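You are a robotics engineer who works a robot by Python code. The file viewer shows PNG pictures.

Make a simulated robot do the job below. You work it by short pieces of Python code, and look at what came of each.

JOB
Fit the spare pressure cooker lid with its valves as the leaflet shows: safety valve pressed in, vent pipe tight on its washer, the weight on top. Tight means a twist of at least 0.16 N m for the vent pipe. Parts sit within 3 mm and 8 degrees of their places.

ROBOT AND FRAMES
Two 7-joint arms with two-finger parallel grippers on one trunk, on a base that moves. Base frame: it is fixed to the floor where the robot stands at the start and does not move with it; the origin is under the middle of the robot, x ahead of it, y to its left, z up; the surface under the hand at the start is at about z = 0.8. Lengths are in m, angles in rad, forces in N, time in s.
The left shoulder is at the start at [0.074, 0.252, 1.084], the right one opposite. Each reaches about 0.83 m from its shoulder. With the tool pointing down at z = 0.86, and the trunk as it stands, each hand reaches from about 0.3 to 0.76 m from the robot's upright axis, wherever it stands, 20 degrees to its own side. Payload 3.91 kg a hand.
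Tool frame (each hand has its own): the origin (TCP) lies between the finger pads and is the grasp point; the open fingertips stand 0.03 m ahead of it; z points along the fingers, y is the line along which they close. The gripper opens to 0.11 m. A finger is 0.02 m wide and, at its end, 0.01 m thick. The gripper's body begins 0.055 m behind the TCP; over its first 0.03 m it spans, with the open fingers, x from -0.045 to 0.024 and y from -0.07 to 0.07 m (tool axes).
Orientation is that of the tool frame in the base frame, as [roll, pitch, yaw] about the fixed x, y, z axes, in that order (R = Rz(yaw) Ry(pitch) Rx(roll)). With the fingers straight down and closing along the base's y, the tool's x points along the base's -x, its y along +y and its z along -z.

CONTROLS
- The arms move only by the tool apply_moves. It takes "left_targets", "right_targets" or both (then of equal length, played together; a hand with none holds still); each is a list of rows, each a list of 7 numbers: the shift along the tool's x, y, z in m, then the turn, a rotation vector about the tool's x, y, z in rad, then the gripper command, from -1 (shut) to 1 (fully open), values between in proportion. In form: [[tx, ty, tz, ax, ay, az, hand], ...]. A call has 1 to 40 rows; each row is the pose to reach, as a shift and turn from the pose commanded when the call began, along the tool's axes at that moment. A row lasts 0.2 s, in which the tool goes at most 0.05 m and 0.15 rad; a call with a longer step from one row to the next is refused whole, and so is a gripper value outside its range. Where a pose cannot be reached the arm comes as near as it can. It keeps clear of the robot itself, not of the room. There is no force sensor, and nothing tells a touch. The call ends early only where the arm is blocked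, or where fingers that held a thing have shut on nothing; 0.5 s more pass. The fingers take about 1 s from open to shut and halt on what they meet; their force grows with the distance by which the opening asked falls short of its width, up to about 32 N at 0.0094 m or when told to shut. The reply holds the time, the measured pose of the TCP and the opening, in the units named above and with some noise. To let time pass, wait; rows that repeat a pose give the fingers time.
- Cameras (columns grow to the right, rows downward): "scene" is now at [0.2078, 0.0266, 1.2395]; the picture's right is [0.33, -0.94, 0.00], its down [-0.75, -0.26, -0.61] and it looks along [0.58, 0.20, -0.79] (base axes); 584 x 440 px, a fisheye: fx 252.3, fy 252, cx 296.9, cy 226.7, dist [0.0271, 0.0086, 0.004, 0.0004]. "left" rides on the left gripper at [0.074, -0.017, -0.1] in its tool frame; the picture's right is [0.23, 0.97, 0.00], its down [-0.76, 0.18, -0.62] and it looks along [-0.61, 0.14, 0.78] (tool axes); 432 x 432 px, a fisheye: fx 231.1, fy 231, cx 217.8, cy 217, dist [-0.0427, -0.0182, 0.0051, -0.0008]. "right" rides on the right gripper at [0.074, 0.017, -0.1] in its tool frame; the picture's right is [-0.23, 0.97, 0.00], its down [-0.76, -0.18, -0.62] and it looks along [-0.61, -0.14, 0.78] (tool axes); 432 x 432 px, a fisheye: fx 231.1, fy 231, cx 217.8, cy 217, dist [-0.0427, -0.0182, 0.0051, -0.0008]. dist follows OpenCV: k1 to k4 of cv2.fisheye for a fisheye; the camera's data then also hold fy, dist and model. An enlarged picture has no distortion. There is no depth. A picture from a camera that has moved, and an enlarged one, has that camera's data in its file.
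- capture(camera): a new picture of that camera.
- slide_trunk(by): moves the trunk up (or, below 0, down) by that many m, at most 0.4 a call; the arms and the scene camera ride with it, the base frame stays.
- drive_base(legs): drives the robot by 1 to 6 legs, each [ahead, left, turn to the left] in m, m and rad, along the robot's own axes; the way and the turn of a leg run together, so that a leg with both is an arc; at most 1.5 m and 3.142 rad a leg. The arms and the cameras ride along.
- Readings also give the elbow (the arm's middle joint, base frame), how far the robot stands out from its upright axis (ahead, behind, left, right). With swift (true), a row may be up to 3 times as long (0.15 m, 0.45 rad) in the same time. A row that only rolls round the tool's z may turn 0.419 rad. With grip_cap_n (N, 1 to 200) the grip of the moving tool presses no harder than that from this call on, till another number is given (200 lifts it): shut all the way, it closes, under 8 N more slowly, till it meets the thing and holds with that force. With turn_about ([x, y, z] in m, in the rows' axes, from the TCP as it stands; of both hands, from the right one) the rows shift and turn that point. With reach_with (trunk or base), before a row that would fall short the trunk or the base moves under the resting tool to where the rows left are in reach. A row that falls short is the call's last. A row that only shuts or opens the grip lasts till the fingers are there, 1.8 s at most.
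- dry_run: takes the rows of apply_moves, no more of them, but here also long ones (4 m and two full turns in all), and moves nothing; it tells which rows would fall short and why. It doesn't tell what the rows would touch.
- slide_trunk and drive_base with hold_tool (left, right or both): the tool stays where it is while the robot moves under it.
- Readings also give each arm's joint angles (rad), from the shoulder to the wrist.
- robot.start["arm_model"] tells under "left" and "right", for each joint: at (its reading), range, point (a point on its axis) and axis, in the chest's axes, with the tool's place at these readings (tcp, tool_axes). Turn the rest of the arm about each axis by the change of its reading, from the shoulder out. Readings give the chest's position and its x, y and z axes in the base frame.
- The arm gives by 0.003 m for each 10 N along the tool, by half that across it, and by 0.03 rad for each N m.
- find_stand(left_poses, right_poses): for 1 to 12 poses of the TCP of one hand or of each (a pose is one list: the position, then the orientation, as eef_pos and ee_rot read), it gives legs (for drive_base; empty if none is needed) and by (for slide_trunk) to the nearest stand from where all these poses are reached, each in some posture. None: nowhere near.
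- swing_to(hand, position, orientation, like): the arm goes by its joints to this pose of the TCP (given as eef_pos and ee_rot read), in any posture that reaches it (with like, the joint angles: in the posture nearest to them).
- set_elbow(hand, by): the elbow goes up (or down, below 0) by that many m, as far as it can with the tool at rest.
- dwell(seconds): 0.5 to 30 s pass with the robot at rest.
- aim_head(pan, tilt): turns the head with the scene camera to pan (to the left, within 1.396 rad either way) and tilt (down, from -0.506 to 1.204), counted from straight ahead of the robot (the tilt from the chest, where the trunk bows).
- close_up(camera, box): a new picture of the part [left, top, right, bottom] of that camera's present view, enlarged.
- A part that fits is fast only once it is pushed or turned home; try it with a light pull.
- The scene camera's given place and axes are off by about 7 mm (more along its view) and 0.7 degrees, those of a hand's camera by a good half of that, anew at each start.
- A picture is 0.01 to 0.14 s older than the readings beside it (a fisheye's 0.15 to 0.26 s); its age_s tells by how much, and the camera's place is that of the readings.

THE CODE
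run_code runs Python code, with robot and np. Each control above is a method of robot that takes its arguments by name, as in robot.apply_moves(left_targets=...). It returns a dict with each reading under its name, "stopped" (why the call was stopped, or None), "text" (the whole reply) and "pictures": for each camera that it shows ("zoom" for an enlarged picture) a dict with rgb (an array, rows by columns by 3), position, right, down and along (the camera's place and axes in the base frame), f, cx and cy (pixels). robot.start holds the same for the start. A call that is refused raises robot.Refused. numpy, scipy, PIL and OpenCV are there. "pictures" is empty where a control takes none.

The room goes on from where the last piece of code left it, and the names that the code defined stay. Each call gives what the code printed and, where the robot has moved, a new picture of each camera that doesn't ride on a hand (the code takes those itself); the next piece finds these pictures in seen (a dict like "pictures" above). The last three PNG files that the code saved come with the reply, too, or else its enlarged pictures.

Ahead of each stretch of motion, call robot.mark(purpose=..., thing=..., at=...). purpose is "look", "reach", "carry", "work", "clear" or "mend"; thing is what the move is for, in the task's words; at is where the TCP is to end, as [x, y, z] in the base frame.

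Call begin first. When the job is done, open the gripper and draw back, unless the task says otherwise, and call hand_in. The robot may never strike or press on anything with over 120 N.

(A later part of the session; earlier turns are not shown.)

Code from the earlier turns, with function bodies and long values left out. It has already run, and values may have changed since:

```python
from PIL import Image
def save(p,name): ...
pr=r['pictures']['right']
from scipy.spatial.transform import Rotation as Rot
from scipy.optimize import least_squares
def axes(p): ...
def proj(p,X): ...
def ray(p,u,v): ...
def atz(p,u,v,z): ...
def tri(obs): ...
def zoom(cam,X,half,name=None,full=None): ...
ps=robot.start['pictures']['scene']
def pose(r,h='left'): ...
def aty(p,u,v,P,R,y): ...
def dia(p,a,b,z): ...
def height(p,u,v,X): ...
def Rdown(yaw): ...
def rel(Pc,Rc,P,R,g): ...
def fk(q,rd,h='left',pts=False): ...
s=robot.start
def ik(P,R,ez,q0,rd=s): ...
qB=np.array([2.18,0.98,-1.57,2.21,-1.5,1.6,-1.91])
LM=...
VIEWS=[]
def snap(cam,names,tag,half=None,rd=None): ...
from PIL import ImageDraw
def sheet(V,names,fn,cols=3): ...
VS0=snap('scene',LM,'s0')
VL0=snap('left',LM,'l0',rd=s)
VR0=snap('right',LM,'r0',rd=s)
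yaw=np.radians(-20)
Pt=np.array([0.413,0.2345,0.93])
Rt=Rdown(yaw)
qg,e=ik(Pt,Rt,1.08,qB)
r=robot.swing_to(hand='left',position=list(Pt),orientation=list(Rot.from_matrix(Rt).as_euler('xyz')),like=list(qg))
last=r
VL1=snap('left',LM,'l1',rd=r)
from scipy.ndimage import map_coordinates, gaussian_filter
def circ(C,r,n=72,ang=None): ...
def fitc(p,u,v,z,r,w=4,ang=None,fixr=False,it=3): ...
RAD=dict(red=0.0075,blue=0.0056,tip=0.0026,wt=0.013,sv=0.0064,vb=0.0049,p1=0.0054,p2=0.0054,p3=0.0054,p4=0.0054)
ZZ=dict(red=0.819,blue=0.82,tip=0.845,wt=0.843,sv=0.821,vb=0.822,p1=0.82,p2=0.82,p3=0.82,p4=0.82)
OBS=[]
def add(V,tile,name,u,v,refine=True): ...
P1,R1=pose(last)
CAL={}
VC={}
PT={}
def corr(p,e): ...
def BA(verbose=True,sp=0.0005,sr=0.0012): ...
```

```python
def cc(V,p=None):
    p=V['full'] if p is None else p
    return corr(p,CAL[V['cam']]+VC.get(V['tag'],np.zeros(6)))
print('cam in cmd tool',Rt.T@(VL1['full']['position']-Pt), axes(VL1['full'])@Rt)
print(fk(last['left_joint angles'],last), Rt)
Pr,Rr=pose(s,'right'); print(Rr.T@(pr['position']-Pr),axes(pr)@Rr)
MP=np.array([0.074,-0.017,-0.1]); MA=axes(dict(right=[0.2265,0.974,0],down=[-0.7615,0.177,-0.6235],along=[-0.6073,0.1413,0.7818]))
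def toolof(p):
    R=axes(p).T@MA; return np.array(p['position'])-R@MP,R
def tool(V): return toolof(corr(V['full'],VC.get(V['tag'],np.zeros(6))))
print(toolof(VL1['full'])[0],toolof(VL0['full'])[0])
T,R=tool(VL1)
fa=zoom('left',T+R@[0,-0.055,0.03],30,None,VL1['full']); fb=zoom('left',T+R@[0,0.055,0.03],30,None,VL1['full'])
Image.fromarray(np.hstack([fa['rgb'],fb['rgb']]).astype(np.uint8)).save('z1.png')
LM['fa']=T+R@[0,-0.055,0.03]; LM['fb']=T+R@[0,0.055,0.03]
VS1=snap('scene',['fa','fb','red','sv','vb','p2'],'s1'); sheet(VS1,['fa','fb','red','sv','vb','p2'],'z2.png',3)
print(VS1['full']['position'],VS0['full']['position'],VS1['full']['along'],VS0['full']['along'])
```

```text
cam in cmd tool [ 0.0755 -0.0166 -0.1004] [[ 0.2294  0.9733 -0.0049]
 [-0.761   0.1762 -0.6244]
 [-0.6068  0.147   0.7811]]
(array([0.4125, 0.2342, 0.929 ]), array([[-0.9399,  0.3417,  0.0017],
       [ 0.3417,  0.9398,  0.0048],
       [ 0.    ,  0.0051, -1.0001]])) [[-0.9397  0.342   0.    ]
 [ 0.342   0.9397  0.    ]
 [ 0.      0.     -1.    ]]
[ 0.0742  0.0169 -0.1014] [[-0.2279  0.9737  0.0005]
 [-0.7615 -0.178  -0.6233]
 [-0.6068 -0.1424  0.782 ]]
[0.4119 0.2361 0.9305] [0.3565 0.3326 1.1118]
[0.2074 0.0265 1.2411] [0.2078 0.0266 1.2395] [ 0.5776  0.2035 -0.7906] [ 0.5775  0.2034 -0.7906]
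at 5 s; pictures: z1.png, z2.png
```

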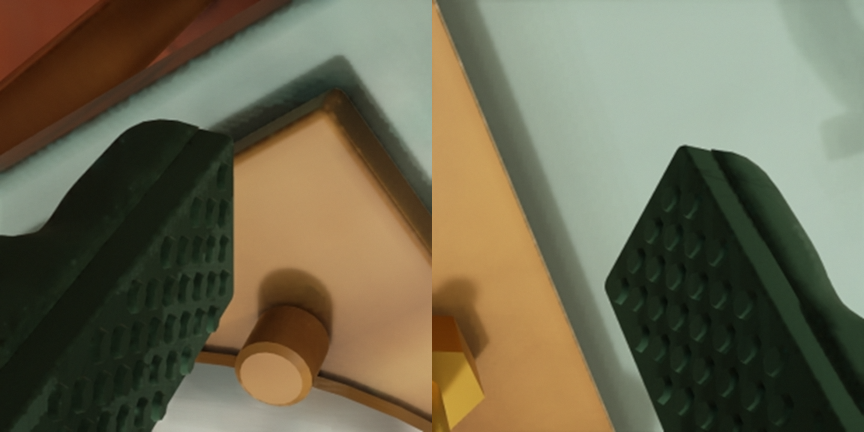

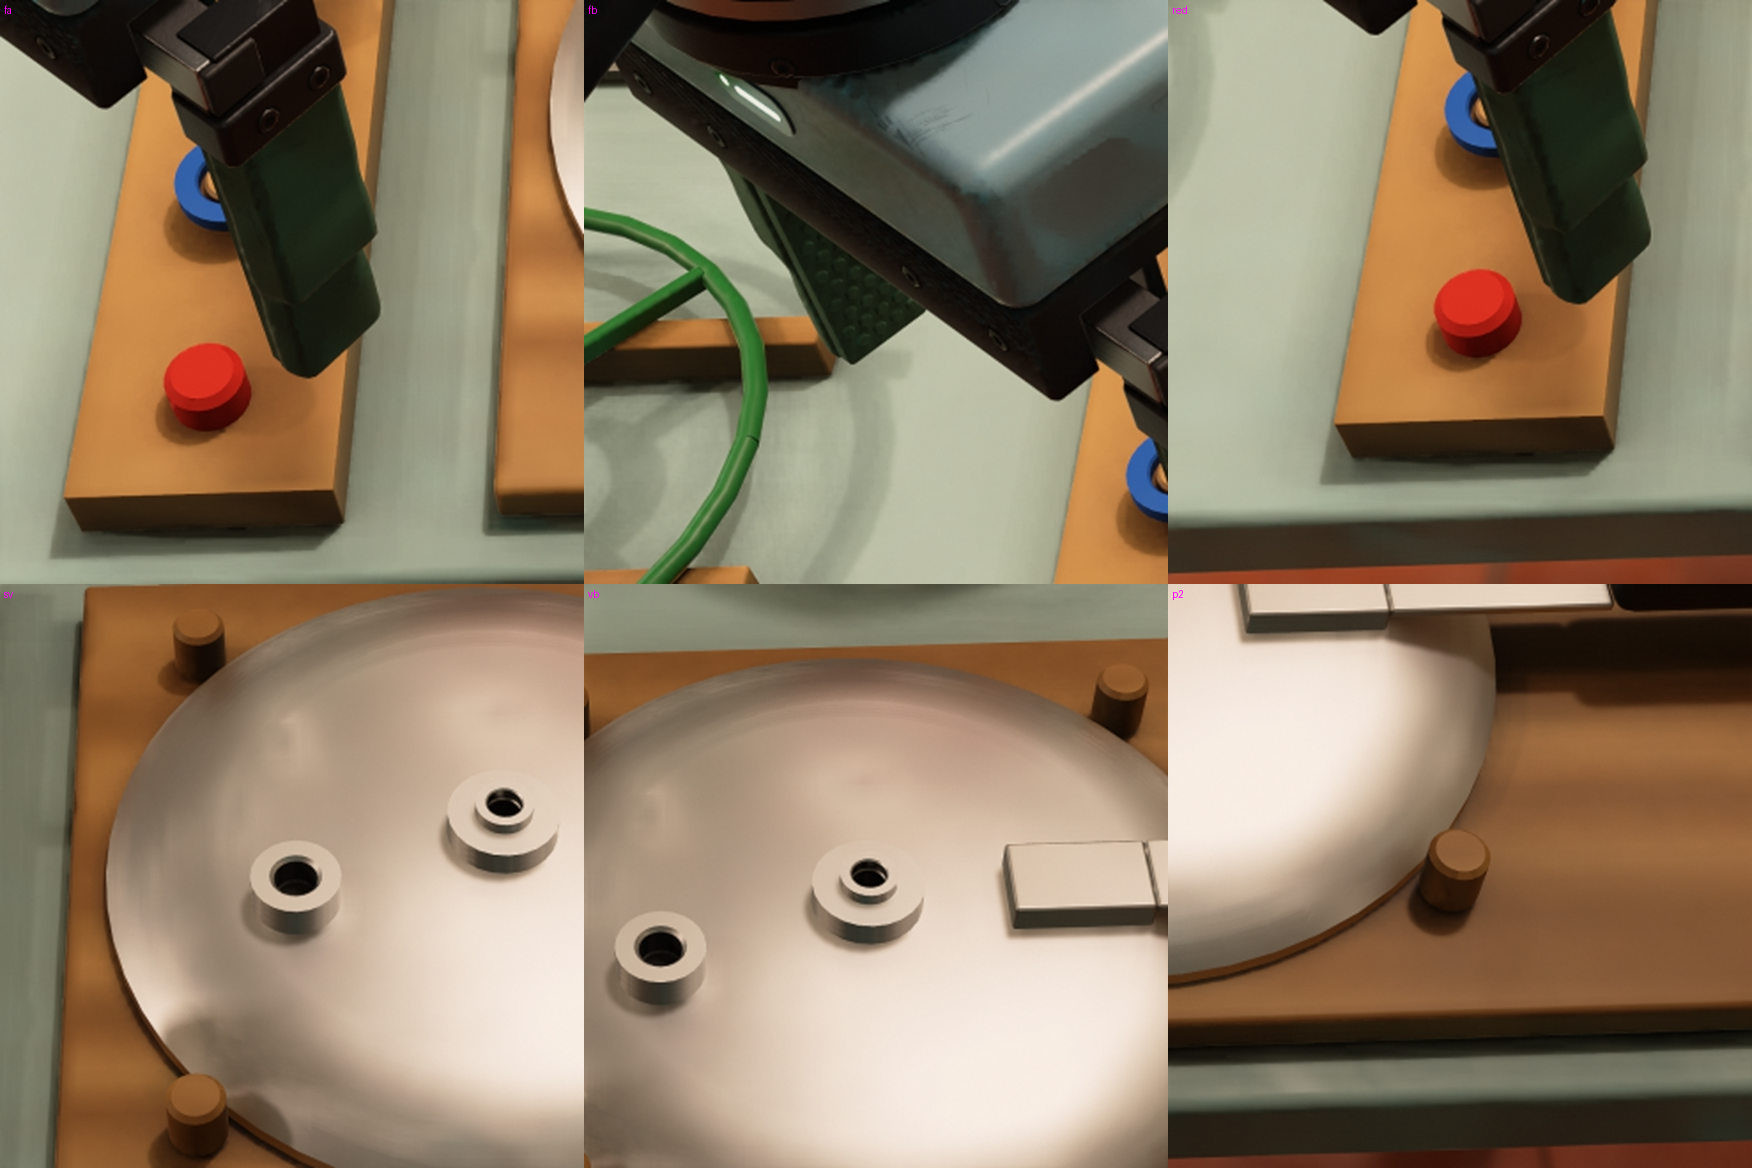

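```python
OBS[:]=[o for o in OBS if not(o[0]['tag']=='r0' and o[2]=='wt')]
for a in [('red','c1',1335,424),('red','c2',1605,416),('red','c2b',1614,448),('sv','sv',296,875.5),('sv','vb',504.5,803),('sv','p1',196,1095),('sv','p3',198,624),('vb','p4',1123,679),('p2','p2',1460,850)]: add(VS1,*a)
BA(sp=0.0008,sr=0.002)
T,R=tool(VL1); print(T)
pk=[(fa,235,135,1,-1),(fa,233,300,-1,-1),(fb,683-432,144,1,1),(fb,603-432,288,-1,1)]
def ff(x): return np.concatenate([proj(cc(VL1,p),T+R@(x[:3]+Rot.from_rotvec(x[4:]).apply([sx*x[3],sy*0.055,0])))-[u,v] for p,u,v,sx,sy in pk]+[x[4:]/0.003])
o=least_squares(ff,[0,0,0.03,0.009,0,0,0],x_scale=1e-3); print(o.x,o.fun)
X,e=tri([(cc(VL1,fb),683-432,144),(cc(VS1,VS1['z']['fb']),852-584,365)]); print(R.T@(X-T),e)
```

```text
s1 sv [-0.7 -0.5] 6.42 0.26
s1 vb [-0.3 -0.6] 4.68 0.23
s1 p1 [-0.9  0. ] 5.6 0.12
s1 p3 [-0.6 -1.4] 5.62 0.21
s1 p4 [ 0.3 -1.1] 5.62 0.06
s1 p2 [0.1 0.5] 5.61 0.13
scene [-0.0004 -0.002  -0.0032 -0.0062  0.0011 -0.0122] [0.0023 0.0022 0.0026 0.0028 0.0035 0.0034]
left [-0.0014 -0.0003 -0.0012  0.0054  0.0015  0.003 ] [0.0022 0.002  0.0027 0.003  0.0031 0.0033]
right [ 0.0037 -0.0013  0.0008 -0.0006  0.0013  0.0005] [0.0023 0.0022 0.0026 0.0034 0.0036 0.0034]
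l0 [-0.0001 -0.0002 -0.0005  0.001   0.0003 -0.0026]
l1 [-0.      0.0002  0.0005 -0.0002 -0.0001  0.0036]
r0 [ 0.0002 -0.0001  0.     -0.0001  0.0002  0.0001]
s0 [ 0.0001  0.0008 -0.0004 -0.0021  0.0001  0.    ]
s1 [-0.0001 -0.0009  0.0004  0.0016 -0.0001 -0.0006]
blue [0.4636 0.2531 0.8281] [0.0026 0.0023 0.0035]
c1 [0.3787 0.253  0.8158] [0.0024 0.0022 0.0035]
c1b [0.3789 0.2533 0.8001] [0.0024 0.0022 0.0036]
c2 [0.3998 0.1973 0.8158] [0.0024 0.0021 0.0035]
c2b [0.3997 0.1978 0.8   ] [0.0024 0.0021 0.0036]
c3 [0.6143 0.2782 0.8159] [0.0033 0.0026 0.0035]
lc [0.6455 0.2632 0.8125] [0.0035 0.0026 0.0036]
p1 [0.455  0.1448 0.8285] [0.0025 0.0022 0.0034]
p2 [0.5085 0.0022 0.8285] [0.0028 0.0024 0.0034]
p3 [0.5971 0.1982 0.8284] [0.0032 0.0024 0.0034]
p4 [0.6508 0.0558 0.8284] [0.0036 0.0025 0.0034]
red [0.4127 0.2337 0.8267] [0.0024 0.0022 0.0035]
sv [0.516  0.1418 0.8377] [0.0028 0.0022 0.0034]
tip [0.5195 0.2741 0.8531] [0.0028 0.0024 0.0034]
vb [0.5528 0.1003 0.8391] [0.003  0.0023 0.0035]
wt [0.5778 0.2996 0.8506] [0.0031 0.0025 0.0034]
rms 0.6038236620244191 [('l0', 'c2b', array([-1.6,  0.2])), ('l1', 'c1', array([ 1.9, -0.2]))]
[0.4123 0.236  0.9302]
[ 0.0016 -0.0015  0.0279  0.0098 -0.     -0.0003  0.0028] [-1.1854  0.0734  1.2875 -0.0639 -0.2922 -0.2411  0.3204  0.2442 -0.0053 -0.1029  0.9249]
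[0.0103 0.0545 0.0296] [0.0, 0.0]
at 5 s; pictures: none, as the robot has not moved
```

```python
CP,CR=Pt.copy(),Rt.copy(); CG=1.0
def G(w): return float(np.clip(2*w/0.11-1,-1,1))
LOG=[]
def play(poses,**kw):
    global CP,CR,CG,last
    rows=[[float(x) for x in rel(CP,CR,P,R,g)] for P,R,g in poses]
    r=robot.apply_moves(left_targets=rows,**kw); last=r
    CP,CR,CG=np.array(poses[-1][0],float),poses[-1][1].copy(),poses[-1][2]
    P,R=pose(r); Pf,Rf=fk(r['left_joint angles'],r)
    print('t',r['time'],'stopped',r['stopped'],'cmd',CP,'err',P-CP,'rot err',Rot.from_matrix(R@CR.T).as_rotvec(),'open',r['left_opening'],'q',r['left_joint angles'])
    if r['stopped']: print(r['text'])
    LOG.append((CP.copy(),CR.copy(),r)); return r
def line(P,R=None,g=None,n=None,v=0.025,gfrac=1.0):
    R=CR if R is None else R; g=CG if g is None else g; P=np.array(P,float)
    rv=Rot.from_matrix(R@CR.T).as_rotvec()
    if n is None: n=int(max(1,np.ceil(1.5*np.linalg.norm(P-CP)/v),np.ceil(1.5*np.linalg.norm(rv)/0.14)))
    out=[]
    for i in range(1,n+1):
        t=i/n; s_=t*t*(3-2*t)
        out.append((CP+(P-CP)*s_,Rot.from_rotvec(rv*s_).as_matrix()@CR,CG+(g-CG)*min(1,t/gfrac)))
    return out
for k in PT: LM[k]=PT[k]
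robot.mark(purpose='reach',thing='safety valve',at=[0.4135,0.2335,0.849])
play(line([0.4135,0.2335,0.850],g=G(0.036),gfrac=0.6))
VL2=snap('left',['red','blue','tip','c1','c2','p1'],'l2',rd=last); sheet(VL2,['red','blue','tip','c1','c2','p1'],'z1.png',3)
T,R=tool(VL2); print(T)
g2=zoom('left',T+R@[0,0,0.03],50,'z2.png',VL2['full'])
VS2=snap('scene',['red','sv'],'s2'); sheet(VS2,['red','sv'],'z3.png',2)
```

```text
t 6.0 stopped None cmd [0.4135 0.2335 0.85  ] err [ 0.0008 -0.0002 -0.0008] rot err [-0.0028 -0.0001  0.0005] open 0.0363 q [1.845, 0.976, -1.421, 2.199, -1.73, 1.6, -2.281]
[0.4135 0.2341 0.8494]
at 6 s; pictures: scene, z1.png, z2.png, z3.png
```

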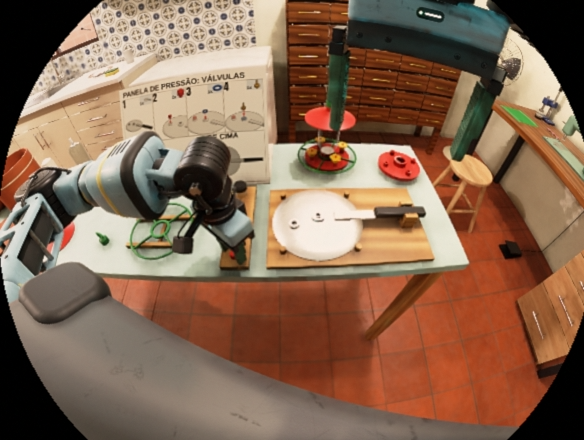

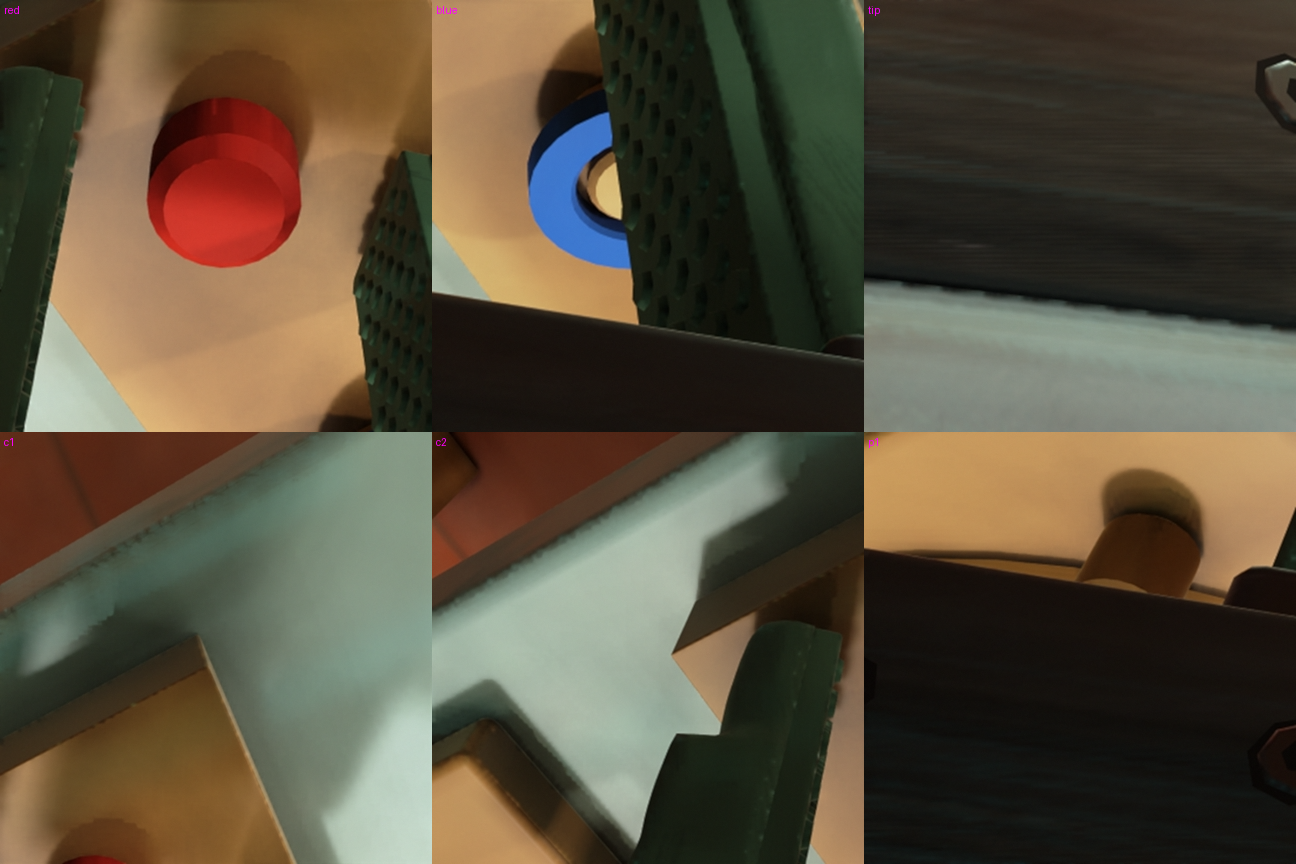

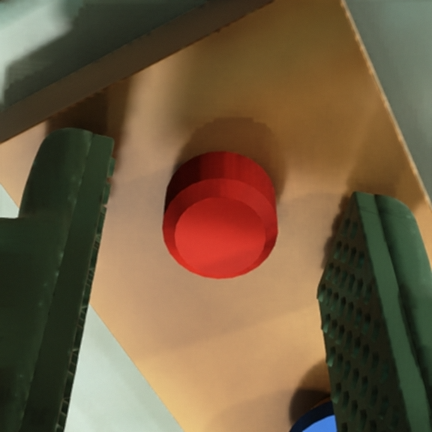

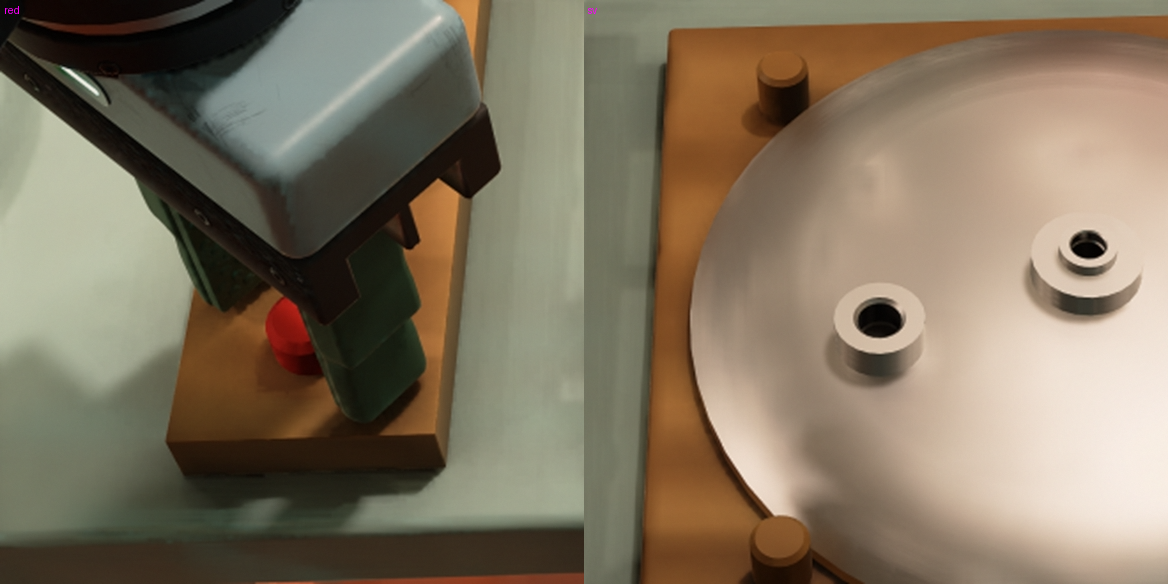

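```python
for k in ZZ: ZZ[k]=PT[k][2]
RAD.update(red=0.007,blue=0.0057,tip=0.0025,sv=0.0063,vb=0.0046,p1=0.0055,p2=0.0055,p3=0.0055,p4=0.0055)
for a in [('red','red',224,211),('c1','c1',208,667),('c1','c1b',199,633),('c2','c2',671,655),('c2','c2b',696,602)]: add(VL2,*a)
FOB=[(p,u,v,sx,sy,0.11) for p,u,v,sx,sy in pk]+[(g2,114,138,1,-1,0.0362),(g2,354,191,1,1,0.0362),(g2,317,293,-1,1,0.0362)]
def BA(verbose=True,sp=0.0008,sr=0.002):
    cams=['scene','left','right']; tags=sorted({o[0]['tag'] for o in OBS}); names=sorted({o[2] for o in OBS})
    X0=[PT[n] if n in PT else tri([(o[1],o[3],o[4]) for o in OBS if o[2]==n])[0] for n in names]
    x0=np.r_[np.zeros(18+6*len(tags)),np.ravel(X0),0.0098,0.03,0]
    A=np.array([axes(o[1]) for o in OBS]); pos=np.array([o[1]['position'] for o in OBS])
    ci=np.array([cams.index(o[0]['cam']) for o in OBS]); vi=np.array([tags.index(o[0]['tag']) for o in OBS]); ni=np.array([names.index(o[2]) for o in OBS])
    F=np.array([o[1]['f'] for o in OBS]); UV=np.array([[o[3]-o[1]['cx'],o[4]-o[1]['cy']] for o in OBS]); sg=np.array([0.6 if o[2] in RAD else 1.2 for o in OBS])
    def un(x): return x[:18].reshape(3,6),x[18:18+6*len(tags)].reshape(-1,6),x[18+6*len(tags):-3].reshape(-1,3)
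    def fres(x):
        c=x[6:12]; out=[]
        for p,u,v,sx,sy,op in FOB:
            d=Rot.from_rotvec(c[3:]).apply(MA@(np.array([sx*x[-3],sy*(op/2+x[-1]),x[-2]])-MP)-c[:3])
            out+=list(p['f']*d[:2]/d[2]+[p['cx']-u,p['cy']-v])
        return np.array(out)
    def f(x):
        c,v,X=un(x); e=c[ci]+v[vi]
        d=np.einsum('nij,nj->ni',A,X[ni]-pos)-e[:,:3]; d=Rot.from_rotvec(e[:,3:]).apply(d)
        res=(F[:,None]*d[:,:2]/d[:,2:]-UV)/sg[:,None]
        sc=np.array([[.005,.005,.008,.008,.008,.008],[.003,.003,.004,.005,.005,.005],[.003,.003,.004,.005,.005,.005]])
        g=lambda n:X[names.index(n)]
        ex=[g('c1')[2]-g('c2')[2],g('c3')[2]-g('c2')[2],g('p1')[2]-g('p2')[2],g('p1')[2]-g('p3')[2],g('p1')[2]-g('p4')[2]]
        return np.r_[res.ravel(),(c/sc).ravel(),(v/np.array([sp]*3+[sr]*3)).ravel(),np.array(ex)/0.0002,fres(x)/1.5,(x[-2]-0.03)/0.001,x[-1]/0.0005]
    o=least_squares(f,x0,x_scale=1e-3,loss='soft_l1',f_scale=2); c,v,X=un(o.x)
    sd=np.sqrt(np.diag(np.linalg.inv(o.jac.T@o.jac))); sc_,sv_,sX=un(sd)
    for i,k in enumerate(cams): CAL[k]=c[i]
    for i,k in enumerate(tags): VC[k]=v[i]
    for i,k in enumerate(names):
        PT[k]=X[i]; LM[k]=X[i]
        if k in ZZ: ZZ[k]=X[i][2]
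    res=o.fun[:2*len(OBS)].reshape(-1,2)*sg[:,None]
    if verbose:
        for i,k in enumerate(cams): print(k,c[i],sc_[i])
        for i,k in enumerate(tags): print(k,v[i])
        for i,k in enumerate(names): print(k,X[i],sX[i])
        print('finger',o.x[-3:],fres(o.x).round(1))
    print('rms',np.sqrt((res**2).mean()),[(o[0]['tag'],o[2],r.round(1)) for o,r in zip(OBS,res) if np.abs(r).max()>1.5])
BA()
T,R=tool(VL2); print(T,'red in tool',R.T@(PT['red']-T))
```

```text
l2 red [-0.4  0.7] 6.92 0.24
scene [-0.0004 -0.0028 -0.0027 -0.0057  0.0027 -0.0096] [0.0017 0.0014 0.0017 0.0026 0.0031 0.0024]
left [-0.0005  0.0003 -0.0008  0.0042 -0.0001  0.0049] [0.0004 0.0007 0.0009 0.0027 0.0025 0.0014]
right [ 0.0046 -0.0008  0.0012 -0.0007 -0.0001  0.0028] [0.0017 0.0017 0.0017 0.0032 0.0032 0.0028]
l0 [-0.0004 -0.0003 -0.0007  0.0009  0.0007 -0.0019]
l1 [-0.0002 -0.0001  0.0001 -0.0005  0.0006  0.0049]
l2 [ 0.0005  0.0003  0.0004  0.0002 -0.0008 -0.0019]
r0 [ 0.0003 -0.0001  0.     -0.0001 -0.      0.0004]
s0 [ 0.0001  0.0008 -0.0004 -0.002   0.0001  0.0002]
s1 [-0.0001 -0.0009  0.0004  0.0015  0.     -0.0007]
blue [0.4637 0.254  0.828 ] [0.0009 0.0006 0.0016]
c1 [0.3788 0.2536 0.8158] [0.0007 0.0006 0.0017]
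c1b [0.3789 0.2538 0.8   ] [0.0007 0.0006 0.0018]
c2 [0.4001 0.198  0.8158] [0.0008 0.0007 0.0016]
c2b [0.3999 0.1984 0.8004] [0.0008 0.0007 0.0017]
c3 [0.6142 0.2795 0.8159] [0.0016 0.0008 0.0017]
lc [0.6454 0.2647 0.8124] [0.0018 0.0009 0.0018]
p1 [0.4553 0.1457 0.8286] [0.0009 0.0008 0.0016]
p2 [0.5092 0.0032 0.8286] [0.0012 0.0013 0.0016]
p3 [0.5972 0.1995 0.8284] [0.0014 0.0008 0.0016]
p4 [0.6513 0.0573 0.8285] [0.0018 0.0012 0.0016]
red [0.4128 0.2345 0.8266] [0.0008 0.0006 0.0016]
sv [0.5164 0.1429 0.8377] [0.0011 0.0008 0.0016]
tip [0.5195 0.2752 0.8529] [0.0011 0.0006 0.0016]
vb [0.5533 0.1014 0.8392] [0.0014 0.001  0.0017]
wt [0.5776 0.3009 0.8504] [0.0014 0.0007 0.0016]
finger [0.01   0.03   0.0009] [-1.3  0.6  1.2  0.3 -0.3  0.   0.5  0.5  0.5 -0.1 -0.1 -1.  -0.4 -1.1]
rms 0.635311366437699 [('l0', 'c2b', array([-2.7,  0.2])), ('l1', 'c1', array([1.9, 0.3])), ('l1', 'c2b', array([-0.6,  1.6]))]
[0.4141 0.2346 0.8492] red in tool [ 0.0011 -0.0006  0.0227]
at 6 s; pictures: none, as the robot has not moved
```

```python
Pg=CP+CR@[0.0009,-0.0005,0.0011]
play([(Pg,CR,G(0.028)),(Pg,CR,-1)],grip_cap_n=28)
VL3=snap('left',['red','c1','c2'],'l3',rd=last); sheet(VL3,['red','c1','c2'],'z1.png',3)
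```

```text
t 7.1 stopped None cmd [0.4125 0.2333 0.8489] err [ 0.0002 -0.0001 -0.0004] rot err [-0.0028 -0.0001  0.0005] open 0.0164 q [1.843, 0.976, -1.421, 2.204, -1.73, 1.6, -2.276]
at 7 s; pictures: scene, z1.png
```

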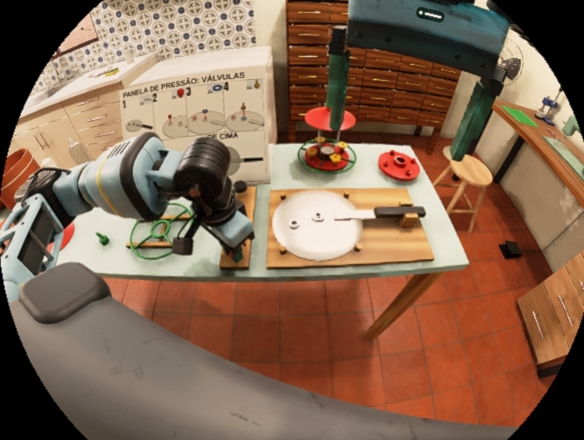

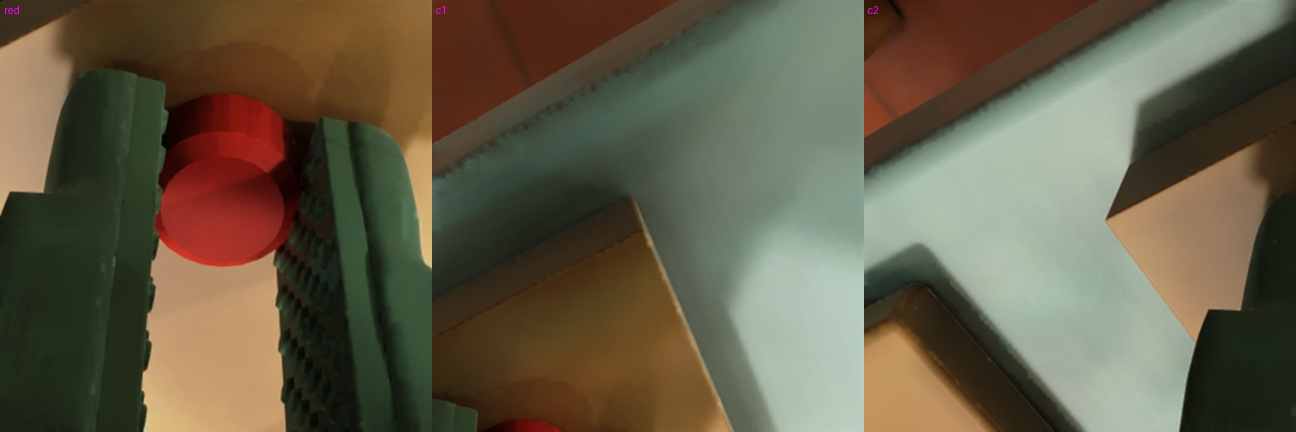

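```python
def arc(P,R=None,g=None,up=0.03,zc=None,down=0.0,v=0.03,dyaw=None,g0=0.0,g1=0.7,n=None):
    # straight up by `up`, rounded crossing at height zc, straight down by `down`
    P=np.array(P,float); R=CR if R is None else R; g=CG if g is None else g
    A=CP+[0,0,up]; B=P+[0,0,down]; zc=max(A[2],B[2])+0.02 if zc is None else zc
    t=np.linspace(0,1,200)[:,None]; A1=np.r_[A[:2],zc]; B1=np.r_[B[:2],zc]
    mid=(1-t)**3*A+3*(1-t)**2*t*A1+3*(1-t)*t**2*B1+t**3*B
    pts=np.vstack([CP+(A-CP)*t[:-1],mid,B+(P-B)*t[1:]]); tt=t[:,0]
    fr=np.r_[np.zeros(199),0.5*tt+0.5*tt*tt*(3-2*tt),np.ones(199)]
    rv=Rot.from_matrix(R@CR.T).as_rotvec() if dyaw is None else np.array([0,0,dyaw])
    wmax=0.36 if dyaw is not None else 0.13
    ds=np.hypot(np.linalg.norm(np.diff(pts,axis=0),axis=1)/v,np.diff(fr)*np.linalg.norm(rv)/wmax)+1e-9
    S=np.r_[0,np.cumsum(ds)]; n=n or int(np.ceil(1.5*S[-1])); out=[]
    for i in range(1,n+1):
        u=i/n; s_=u*u*(3-2*u)*S[-1]; f=np.interp(s_,S,fr)
        out.append((np.array([np.interp(s_,S,pts[:,k]) for k in range(3)]),Rot.from_rotvec(rv*f).as_matrix()@CR,CG+(g-CG)*float(np.clip((u-g0)/(g1-g0),0,1))))
    return out
for a in [('c1','c1',642,230),('c1','c1b',634,196),('c2','c2',1106,219),('c2','c2b',1130,165)]: add(VL3,*a)
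robot.mark(purpose='carry',thing='safety valve',at=[0.5164,0.1429,0.871])
play(arc([0.5164,0.1422,0.900],up=0.022,zc=0.91))
VL4=snap('left',['sv','vb','p1','p3','blue','tip','c2','c1','p2'],'l4',rd=last); sheet(VL4,['sv','vb','p1','p3','blue','tip','c2','c1','p2'],'z1.png',3)
T,R=tool(VL4); h4=zoom('left',T+R@[0,0,0.03],36,'z2.png',VL4['full'])
LM['held']=T+R@[0,0,0.04]
VS4=snap('scene',['held','sv'],'s4'); sheet(VS4,['held','sv'],'z3.png',2)
```

```text
t 9.4 stopped None cmd [0.5164 0.1422 0.9   ] err [-0.0011  0.0001  0.0025] rot err [-0.0006  0.0002 -0.0035] open 0.0164 q [1.993, 0.583, -1.395, 1.754, -1.646, 1.696, -2.334]
at 9 s; pictures: scene, z1.png, z2.png, z3.png
```

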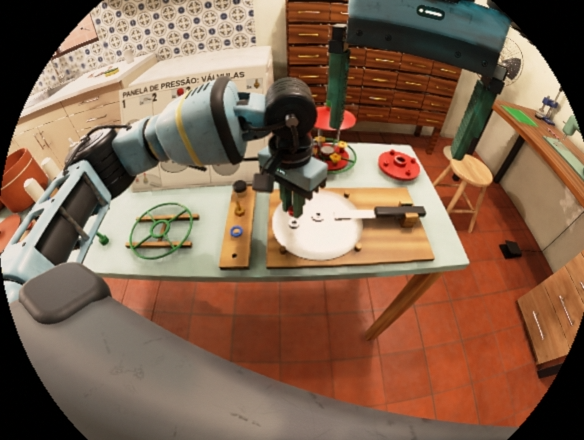

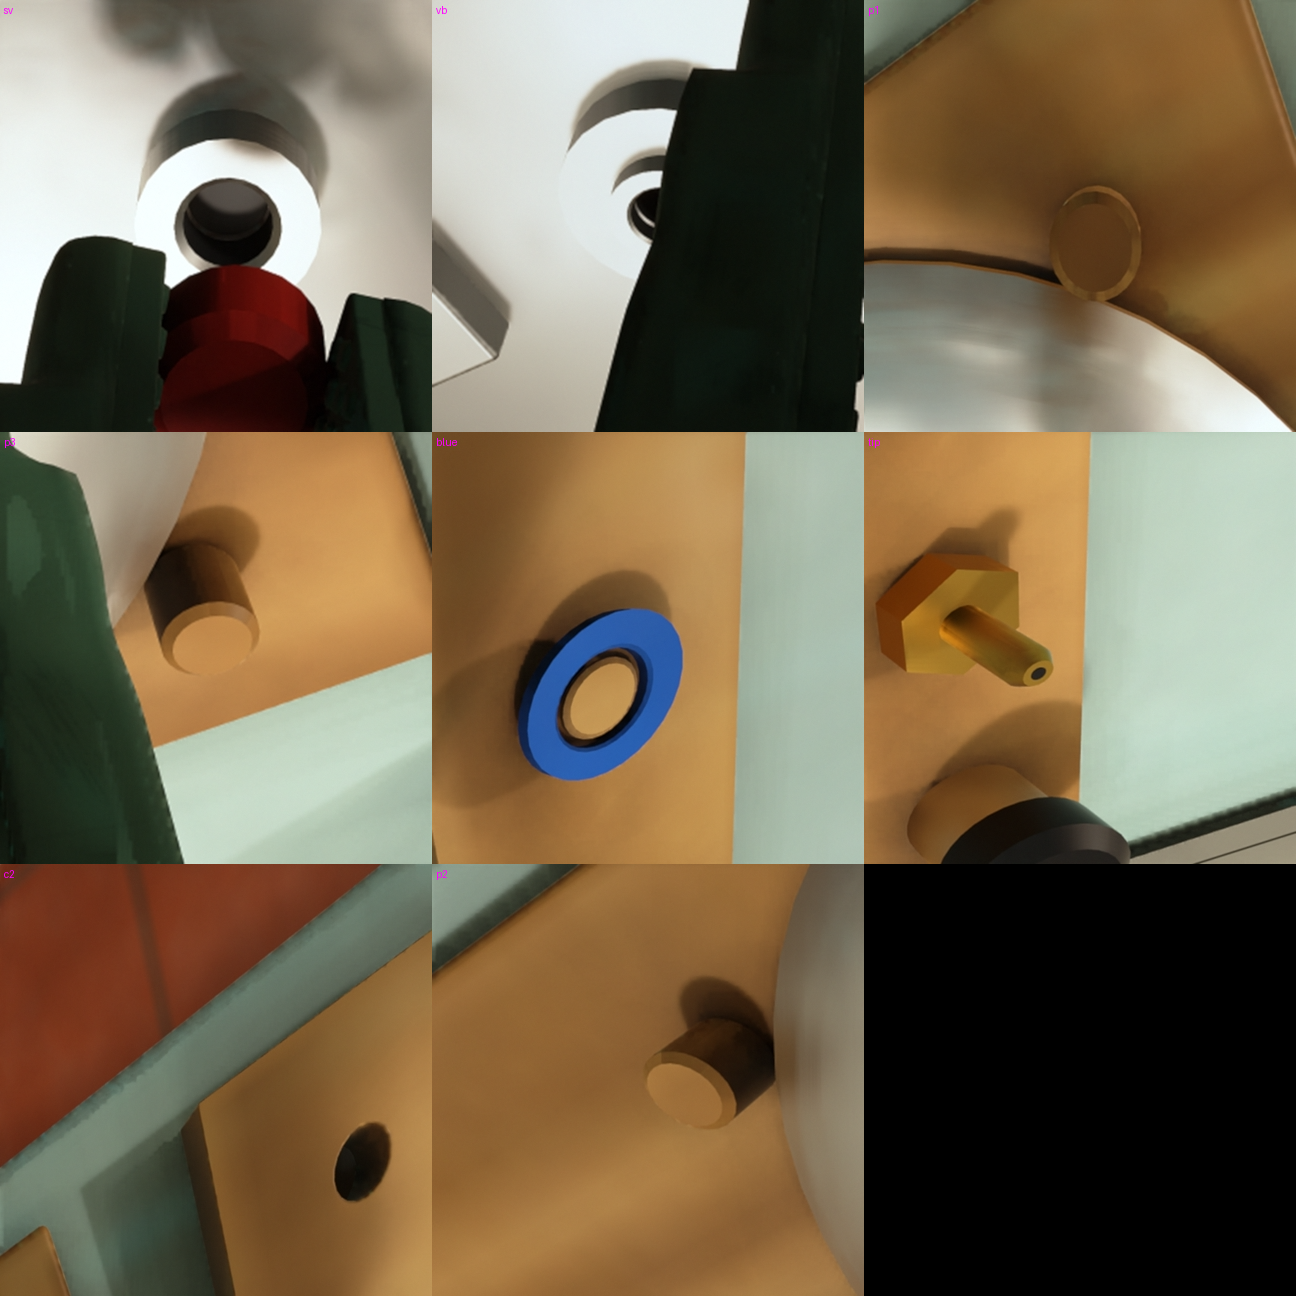

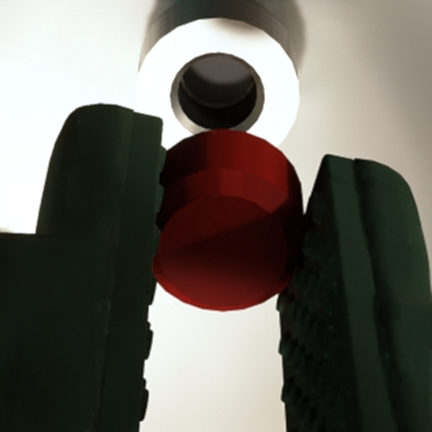

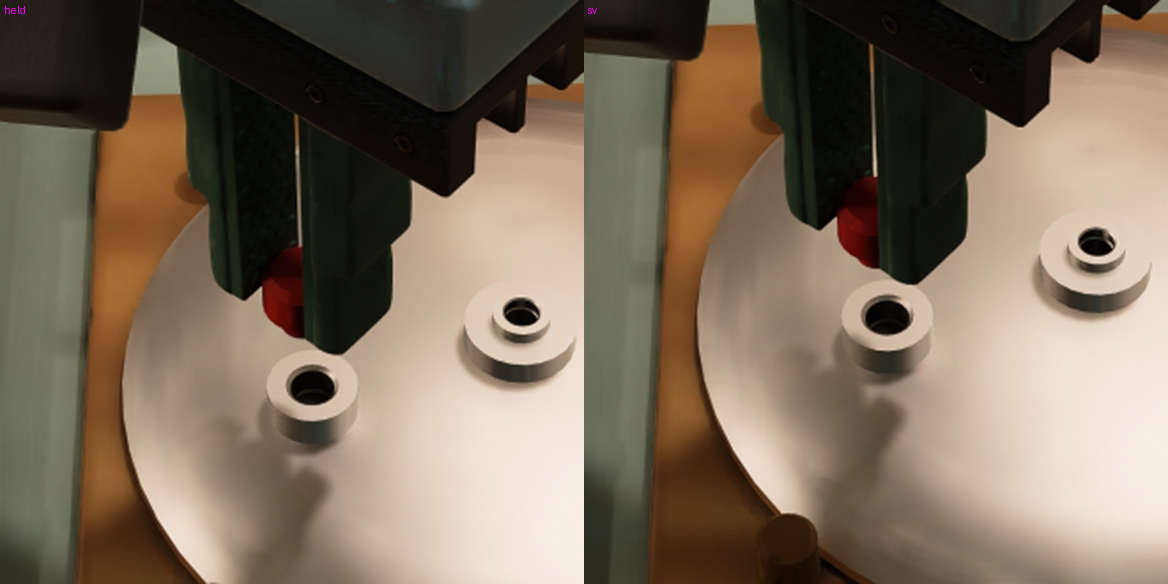

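```python
for a in [('sv','sv',228,224.5),('p1','p1',1096,243),('p3','p3',213,644),('blue','blue',603,696),('tip','tip',1038,673),('c2','c2',200,1104),('c2','c2b',181,1131),('p2','p2',684,1094)]: add(VL4,*a)
for a in [('sv','sv',887,314.5),('sv','vb',1096.5,242),('sv','p1',786,534)]: add(VS4,*a)
BA()
def ptool(p):
    q=dict(p); q['position']=MP; q['right'],q['down'],q['along']=MA; return corr(q,CAL['left'])
def overlay(p,curves,fn=None,k=2,gamma=0.6):
    a=(255*(p['rgb']/255.)**gamma).astype(np.uint8); im=Image.fromarray(a).resize((a.shape[1]*k,a.shape[0]*k),Image.BICUBIC); d=ImageDraw.Draw(im)
    for c in curves:
        for u,v in np.atleast_2d(proj(p,c)):
            x,y=(u+.5)*k-.5,(v+.5)*k-.5; d.ellipse([x-1,y-1,x+1,y+1],fill=(0,255,255))
    if fn: im.save(fn)
    return im
T3,R3=tool(VL3); redT=R3.T@(PT['red']-T3); print('red in tool at grasp',redT,T3)
T,R=tool(VL4); print('T',T,Rot.from_matrix(R@CR.T).as_rotvec(),'sv in tool',R.T@(PT['sv']-T), 'fk',fk(last['left_joint angles'],last)[0])
q=ptool(VL3['z']['red']); print(fitc(q,*proj(q,redT),redT[2],0.0069,w=3))
q=ptool(h4); res=fitc(q,*proj(q,redT),redT[2],0.0069,w=3); print(res); C=res[3]
overlay(q,[circ(C,0.0069,36),circ(C+[0,0,0.002],0.0089,36),circ(C+[0,0,0.0108],0.0089,36),circ(R.T@(PT['sv']-T),0.0063,36),circ(R.T@(PT['sv']-T),0.011,36)],'z1.png')
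W=T+R@C
overlay(cc(VS4,VS4['z']['held']),[circ(W,0.0069,24),circ(W-[0,0,0.0108],0.0089,24),circ(W-[0,0,0.02],0.0045,16)],'z2.png')
```

```text
l4 sv [-0.6  4. ] 6.27 0.18
l4 p1 [-1.4  5.4] 5.53 0.12
l4 p3 [-1.1  1.4] 5.54 0.03
l4 blue [0.2 3. ] 5.76 0.26
l4 tip [-0.3  0. ] 2.47 0.01
l4 p2 [0.4 1. ] 5.56 0.04
s4 sv [-0.1 -0.2] 6.17 0.23
s4 vb [-0.2 -0.4] 4.49 0.24
s4 p1 [0.9 0.1] 5.7 0.83
scene [-0.0031 -0.002  -0.0024 -0.0079 -0.0015 -0.0078] [0.0014 0.0013 0.0015 0.0025 0.0027 0.0021]
left [-0.0006  0.0006 -0.0007  0.0026 -0.0009  0.0048] [0.0003 0.0007 0.0009 0.0023 0.002  0.0013]
right [ 0.0072 -0.0017 -0.0001  0.0019  0.0037  0.005 ] [0.0016 0.0016 0.0016 0.0032 0.0032 0.0027]
l0 [-0.0003 -0.0006 -0.001   0.0024  0.0007 -0.001 ]
l1 [ 0.     -0.0001 -0.0001  0.0002  0.0012  0.0056]
l2 [ 0.0006  0.0003  0.0003  0.0003 -0.0009 -0.0016]
l3 [-0.0002  0.0003  0.0008  0.0004 -0.0001 -0.    ]
l4 [-0.0002 -0.     -0.0002 -0.0034 -0.0006 -0.0007]
r0 [ 0.0003 -0.0001 -0.      0.0003  0.0006  0.0007]
s0 [ 0.0001  0.0009 -0.0002 -0.0021  0.0001  0.0001]
s1 [-0.0001 -0.0009  0.0004  0.0017 -0.     -0.0004]
s4 [-0.0001 -0.     -0.0002 -0.0002 -0.0002 -0.0001]
blue [0.4635 0.2541 0.8282] [0.0007 0.0004 0.0014]
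c1 [0.3787 0.2537 0.8163] [0.0006 0.0004 0.0014]
c1b [0.3788 0.254  0.8003] [0.0006 0.0005 0.0015]
c2 [0.3998 0.1983 0.8164] [0.0006 0.0005 0.0014]
c2b [0.3998 0.1985 0.8007] [0.0006 0.0005 0.0014]
c3 [0.6138 0.2796 0.8164] [0.0012 0.0007 0.0014]
lc [0.6454 0.2649 0.8125] [0.0014 0.0007 0.0016]
p1 [0.4549 0.1461 0.8293] [0.0007 0.0005 0.0014]
p2 [0.5094 0.0039 0.8292] [0.0009 0.0009 0.0014]
p3 [0.5971 0.1999 0.8291] [0.0011 0.0006 0.0014]
p4 [0.6514 0.0578 0.8293] [0.0013 0.0009 0.0014]
red [0.4127 0.2346 0.827 ] [0.0006 0.0004 0.0014]
sv [0.516  0.1433 0.8383] [0.0008 0.0006 0.0014]
tip [0.5194 0.2754 0.8529] [0.0008 0.0005 0.0013]
vb [0.5531 0.102  0.8397] [0.001  0.0007 0.0015]
wt [0.5775 0.3011 0.8505] [0.0011 0.0006 0.0014]
finger [0.01   0.03   0.0009] [-1.2  0.4  1.1  0.2 -0.4  0.1  0.5  0.6  0.6 -0.1 -0.1 -1.  -0.4 -1.1]
rms 0.6640970016122094 [('s0', 'tip', array([ 1.6, -0.4])), ('l0', 'c1', array([-1.6, -0.4])), ('l0', 'c2b', array([-2.8,  0.4])), ('l0', 'p3', array([-1.3,  1.7])), ('l1', 'c1', array([1.7, 0.4])), ('l1', 'c2', array([ 0.3, -1.8])), ('l1', 'c2b', array([-0.8,  2.2])), ('l4', 'p1', array([-0.2,  1.5]))]
red in tool at grasp [-0.0002  0.0003  0.0224] [0.4124 0.2344 0.8494]
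T [0.5152 0.1444 0.9016] [-0.0006  0.0041 -0.0011] sv in tool [-0.0013 -0.0006  0.0634] fk [0.5159 0.1433 0.9011]
(array([221.9054, 210.5657]), np.float64(0.007028953490639968), 0.24469463854403986, array([-0.0004, -0.0001,  0.0224]))
(array([222.3348, 252.3327]), np.float64(0.007031837113399876), 0.2689146077034106, array([-0.0004, -0.0001,  0.0224]))
at 9 s; pictures: z1.png, z2.png
```

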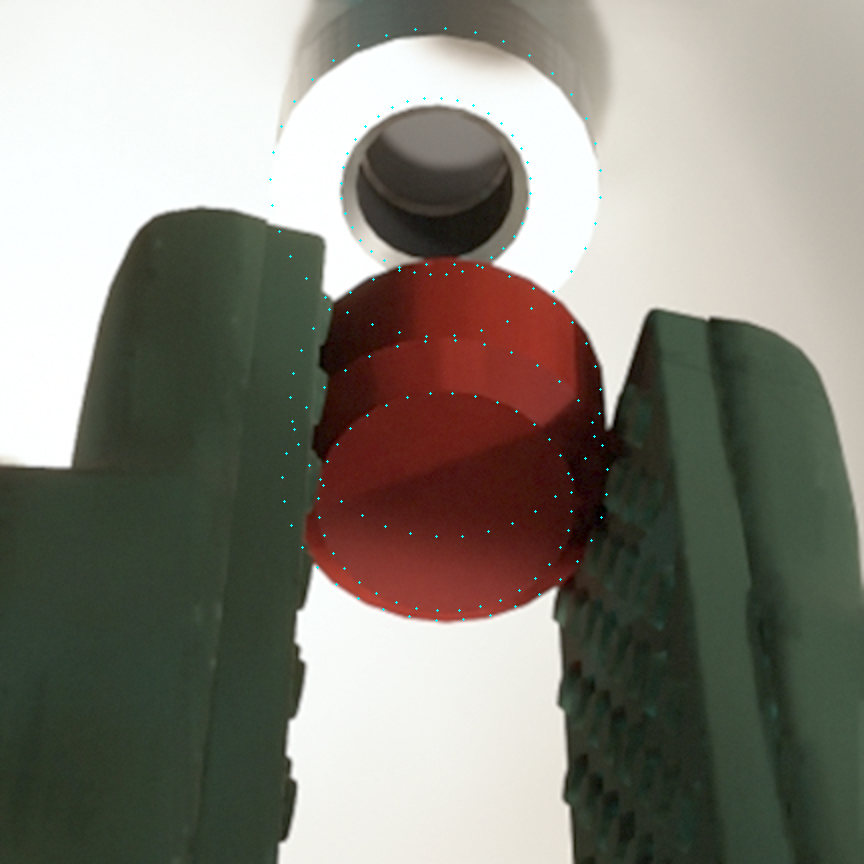

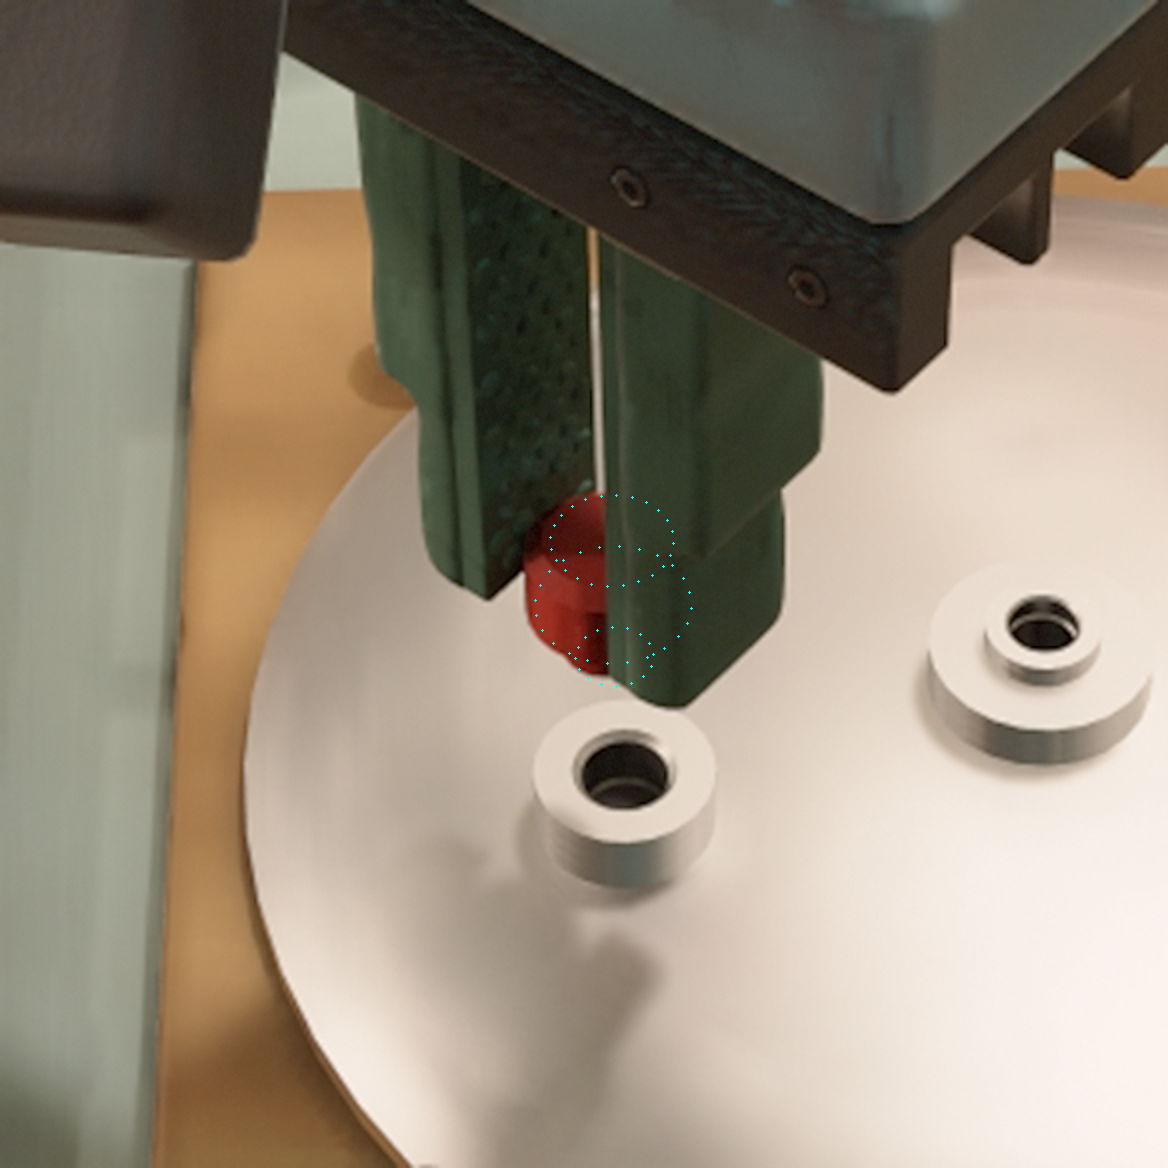

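```python
def refit():
    for i,(V,p,n,u,v) in enumerate(OBS):
        if n in RAD and not (n in('wt','red') and V['cam']!='left'):
            q=cc(V,p); uv,rr,res,C=fitc(q,u,v,PT[n][2],RAD[n],w=3,it=4)
            if np.linalg.norm(uv-[u,v])>0.5: print(V['tag'],n,(uv-[u,v]).round(1),round(rr*1e3,2),round(res,2))
            OBS[i]=(V,p,n,*uv)
OBS[:]=[o for o in OBS if not(o[0]['tag']=='s4' and o[2]=='p1') and not (o[2]=='c2b' and o[0]['tag'] in('l0',))]
OBS[:]=[o if o[2] in RAD else (o[0],o[1],o[2],o[3]-.5,o[4]-.5) for o in OBS]
refit(); BA()
T3,R3=tool(VL3); redT=R3.T@(PT['red']-T3); print('red in tool at grasp',redT,T3)
T,R=tool(VL4); print('T',T,Rot.from_matrix(R@CR.T).as_rotvec(),'sv in tool',R.T@(PT['sv']-T))
q=ptool(h4); res=fitc(q,*proj(q,redT),redT[2],0.0069,w=3); print(res); C=res[3]
W=T+R@C; print('valve',W,'sv',PT['sv'],PT['sv']-W)
overlay(cc(VS4,VS4['z']['held']),[circ(W,0.0069,24),circ(W-[0,0,0.0108],0.0089,24),circ(W-[0,0,0.018],0.0045,16),circ(PT['sv'],0.011,36)],'z2.png')
```

```text
s0 p3 [-1.5 -3.2] 5.58 0.25
s0 p4 [ 0.8 -3. ] 5.59 0.02
l0 p3 [-1.3  3.8] 5.73 0.31
l4 sv [-0.6  4. ] 6.28 0.23
l4 p1 [-1.5  5.5] 5.55 0.02
l4 blue [-0.6  1. ] 5.74 0.32
scene [-0.0008 -0.0032 -0.0029 -0.0051  0.002  -0.0086] [0.0014 0.0013 0.0015 0.0023 0.0026 0.0022]
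left [-0.0006  0.0006 -0.0006  0.0018 -0.001   0.0049] [0.0003 0.0007 0.0009 0.0021 0.002  0.0013]
right [ 0.0056 -0.0006  0.0004 -0.0001  0.0015  0.0047] [0.0015 0.0015 0.0016 0.003  0.003  0.0026]
l0 [-0.0002  0.0002 -0.0006  0.0005  0.0006 -0.001 ]
l1 [-0.     -0.0001  0.     -0.0004  0.0009  0.0067]
l2 [ 0.0006  0.0002  0.0002  0.0003 -0.0007 -0.0011]
l3 [-0.0003  0.0003  0.0007  0.0003  0.      0.0001]
l4 [-0.0003 -0.0007 -0.0003 -0.0005 -0.0004 -0.0011]
r0 [ 0.0003 -0.      0.     -0.      0.0002  0.0007]
s0 [ 0.0001  0.0001 -0.0002 -0.0004  0.0001 -0.0002]
s1 [-0.0001 -0.0002  0.0001  0.0002  0.     -0.0003]
s4 [ 0.     -0.      0.     -0.0001 -0.      0.    ]
blue [0.4636 0.2542 0.8277] [0.0007 0.0004 0.0014]
c1 [0.3785 0.2536 0.8161] [0.0006 0.0004 0.0014]
c1b [0.3785 0.2538 0.8003] [0.0006 0.0005 0.0015]
c2 [0.3997 0.1981 0.8161] [0.0006 0.0005 0.0014]
c2b [0.3997 0.1983 0.8005] [0.0006 0.0005 0.0014]
c3 [0.6134 0.2795 0.8161] [0.0012 0.0006 0.0014]
lc [0.6453 0.2649 0.8117] [0.0013 0.0007 0.0016]
p1 [0.4553 0.1458 0.8284] [0.0007 0.0005 0.0014]
p2 [0.5096 0.0032 0.8284] [0.0009 0.0009 0.0014]
p3 [0.5977 0.2    0.8284] [0.001  0.0006 0.0014]
p4 [0.652  0.0574 0.8284] [0.0013 0.0009 0.0014]
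red [0.4127 0.2345 0.8265] [0.0006 0.0004 0.0014]
sv [0.5166 0.1431 0.8373] [0.0008 0.0006 0.0014]
tip [0.5195 0.2755 0.8524] [0.0008 0.0005 0.0013]
vb [0.5537 0.1017 0.8387] [0.001  0.0007 0.0015]
wt [0.5778 0.3012 0.8496] [0.001  0.0006 0.0014]
finger [0.01   0.0301 0.0009] [-1.2  0.3  1.1  0.2 -0.4  0.2  0.5  0.7  0.6 -0.1 -0.1 -1.  -0.4 -1. ]
rms 0.5237458630031954 [('l0', 'c1', array([-1.7, -0.4])), ('l1', 'c1', array([2.1, 0.3])), ('l1', 'c2', array([ 0.1, -1.9])), ('l1', 'c2b', array([-1.2,  2.2]))]
red in tool at grasp [-0.0003  0.0004  0.0229] [0.4123 0.2343 0.8494]
T [0.5149 0.1443 0.9015] [-0.0008  0.0013 -0.0015] sv in tool [-0.0021 -0.0005  0.0642]
(array([222.315 , 252.3488]), np.float64(0.007057087284195915), 0.26683502268085346, array([-0.0007, -0.    ,  0.0229]))
valve [0.5155 0.144  0.8786] sv [0.5166 0.1431 0.8373] [ 0.0011 -0.0009 -0.0413]
at 9 s; pictures: z2.png
```

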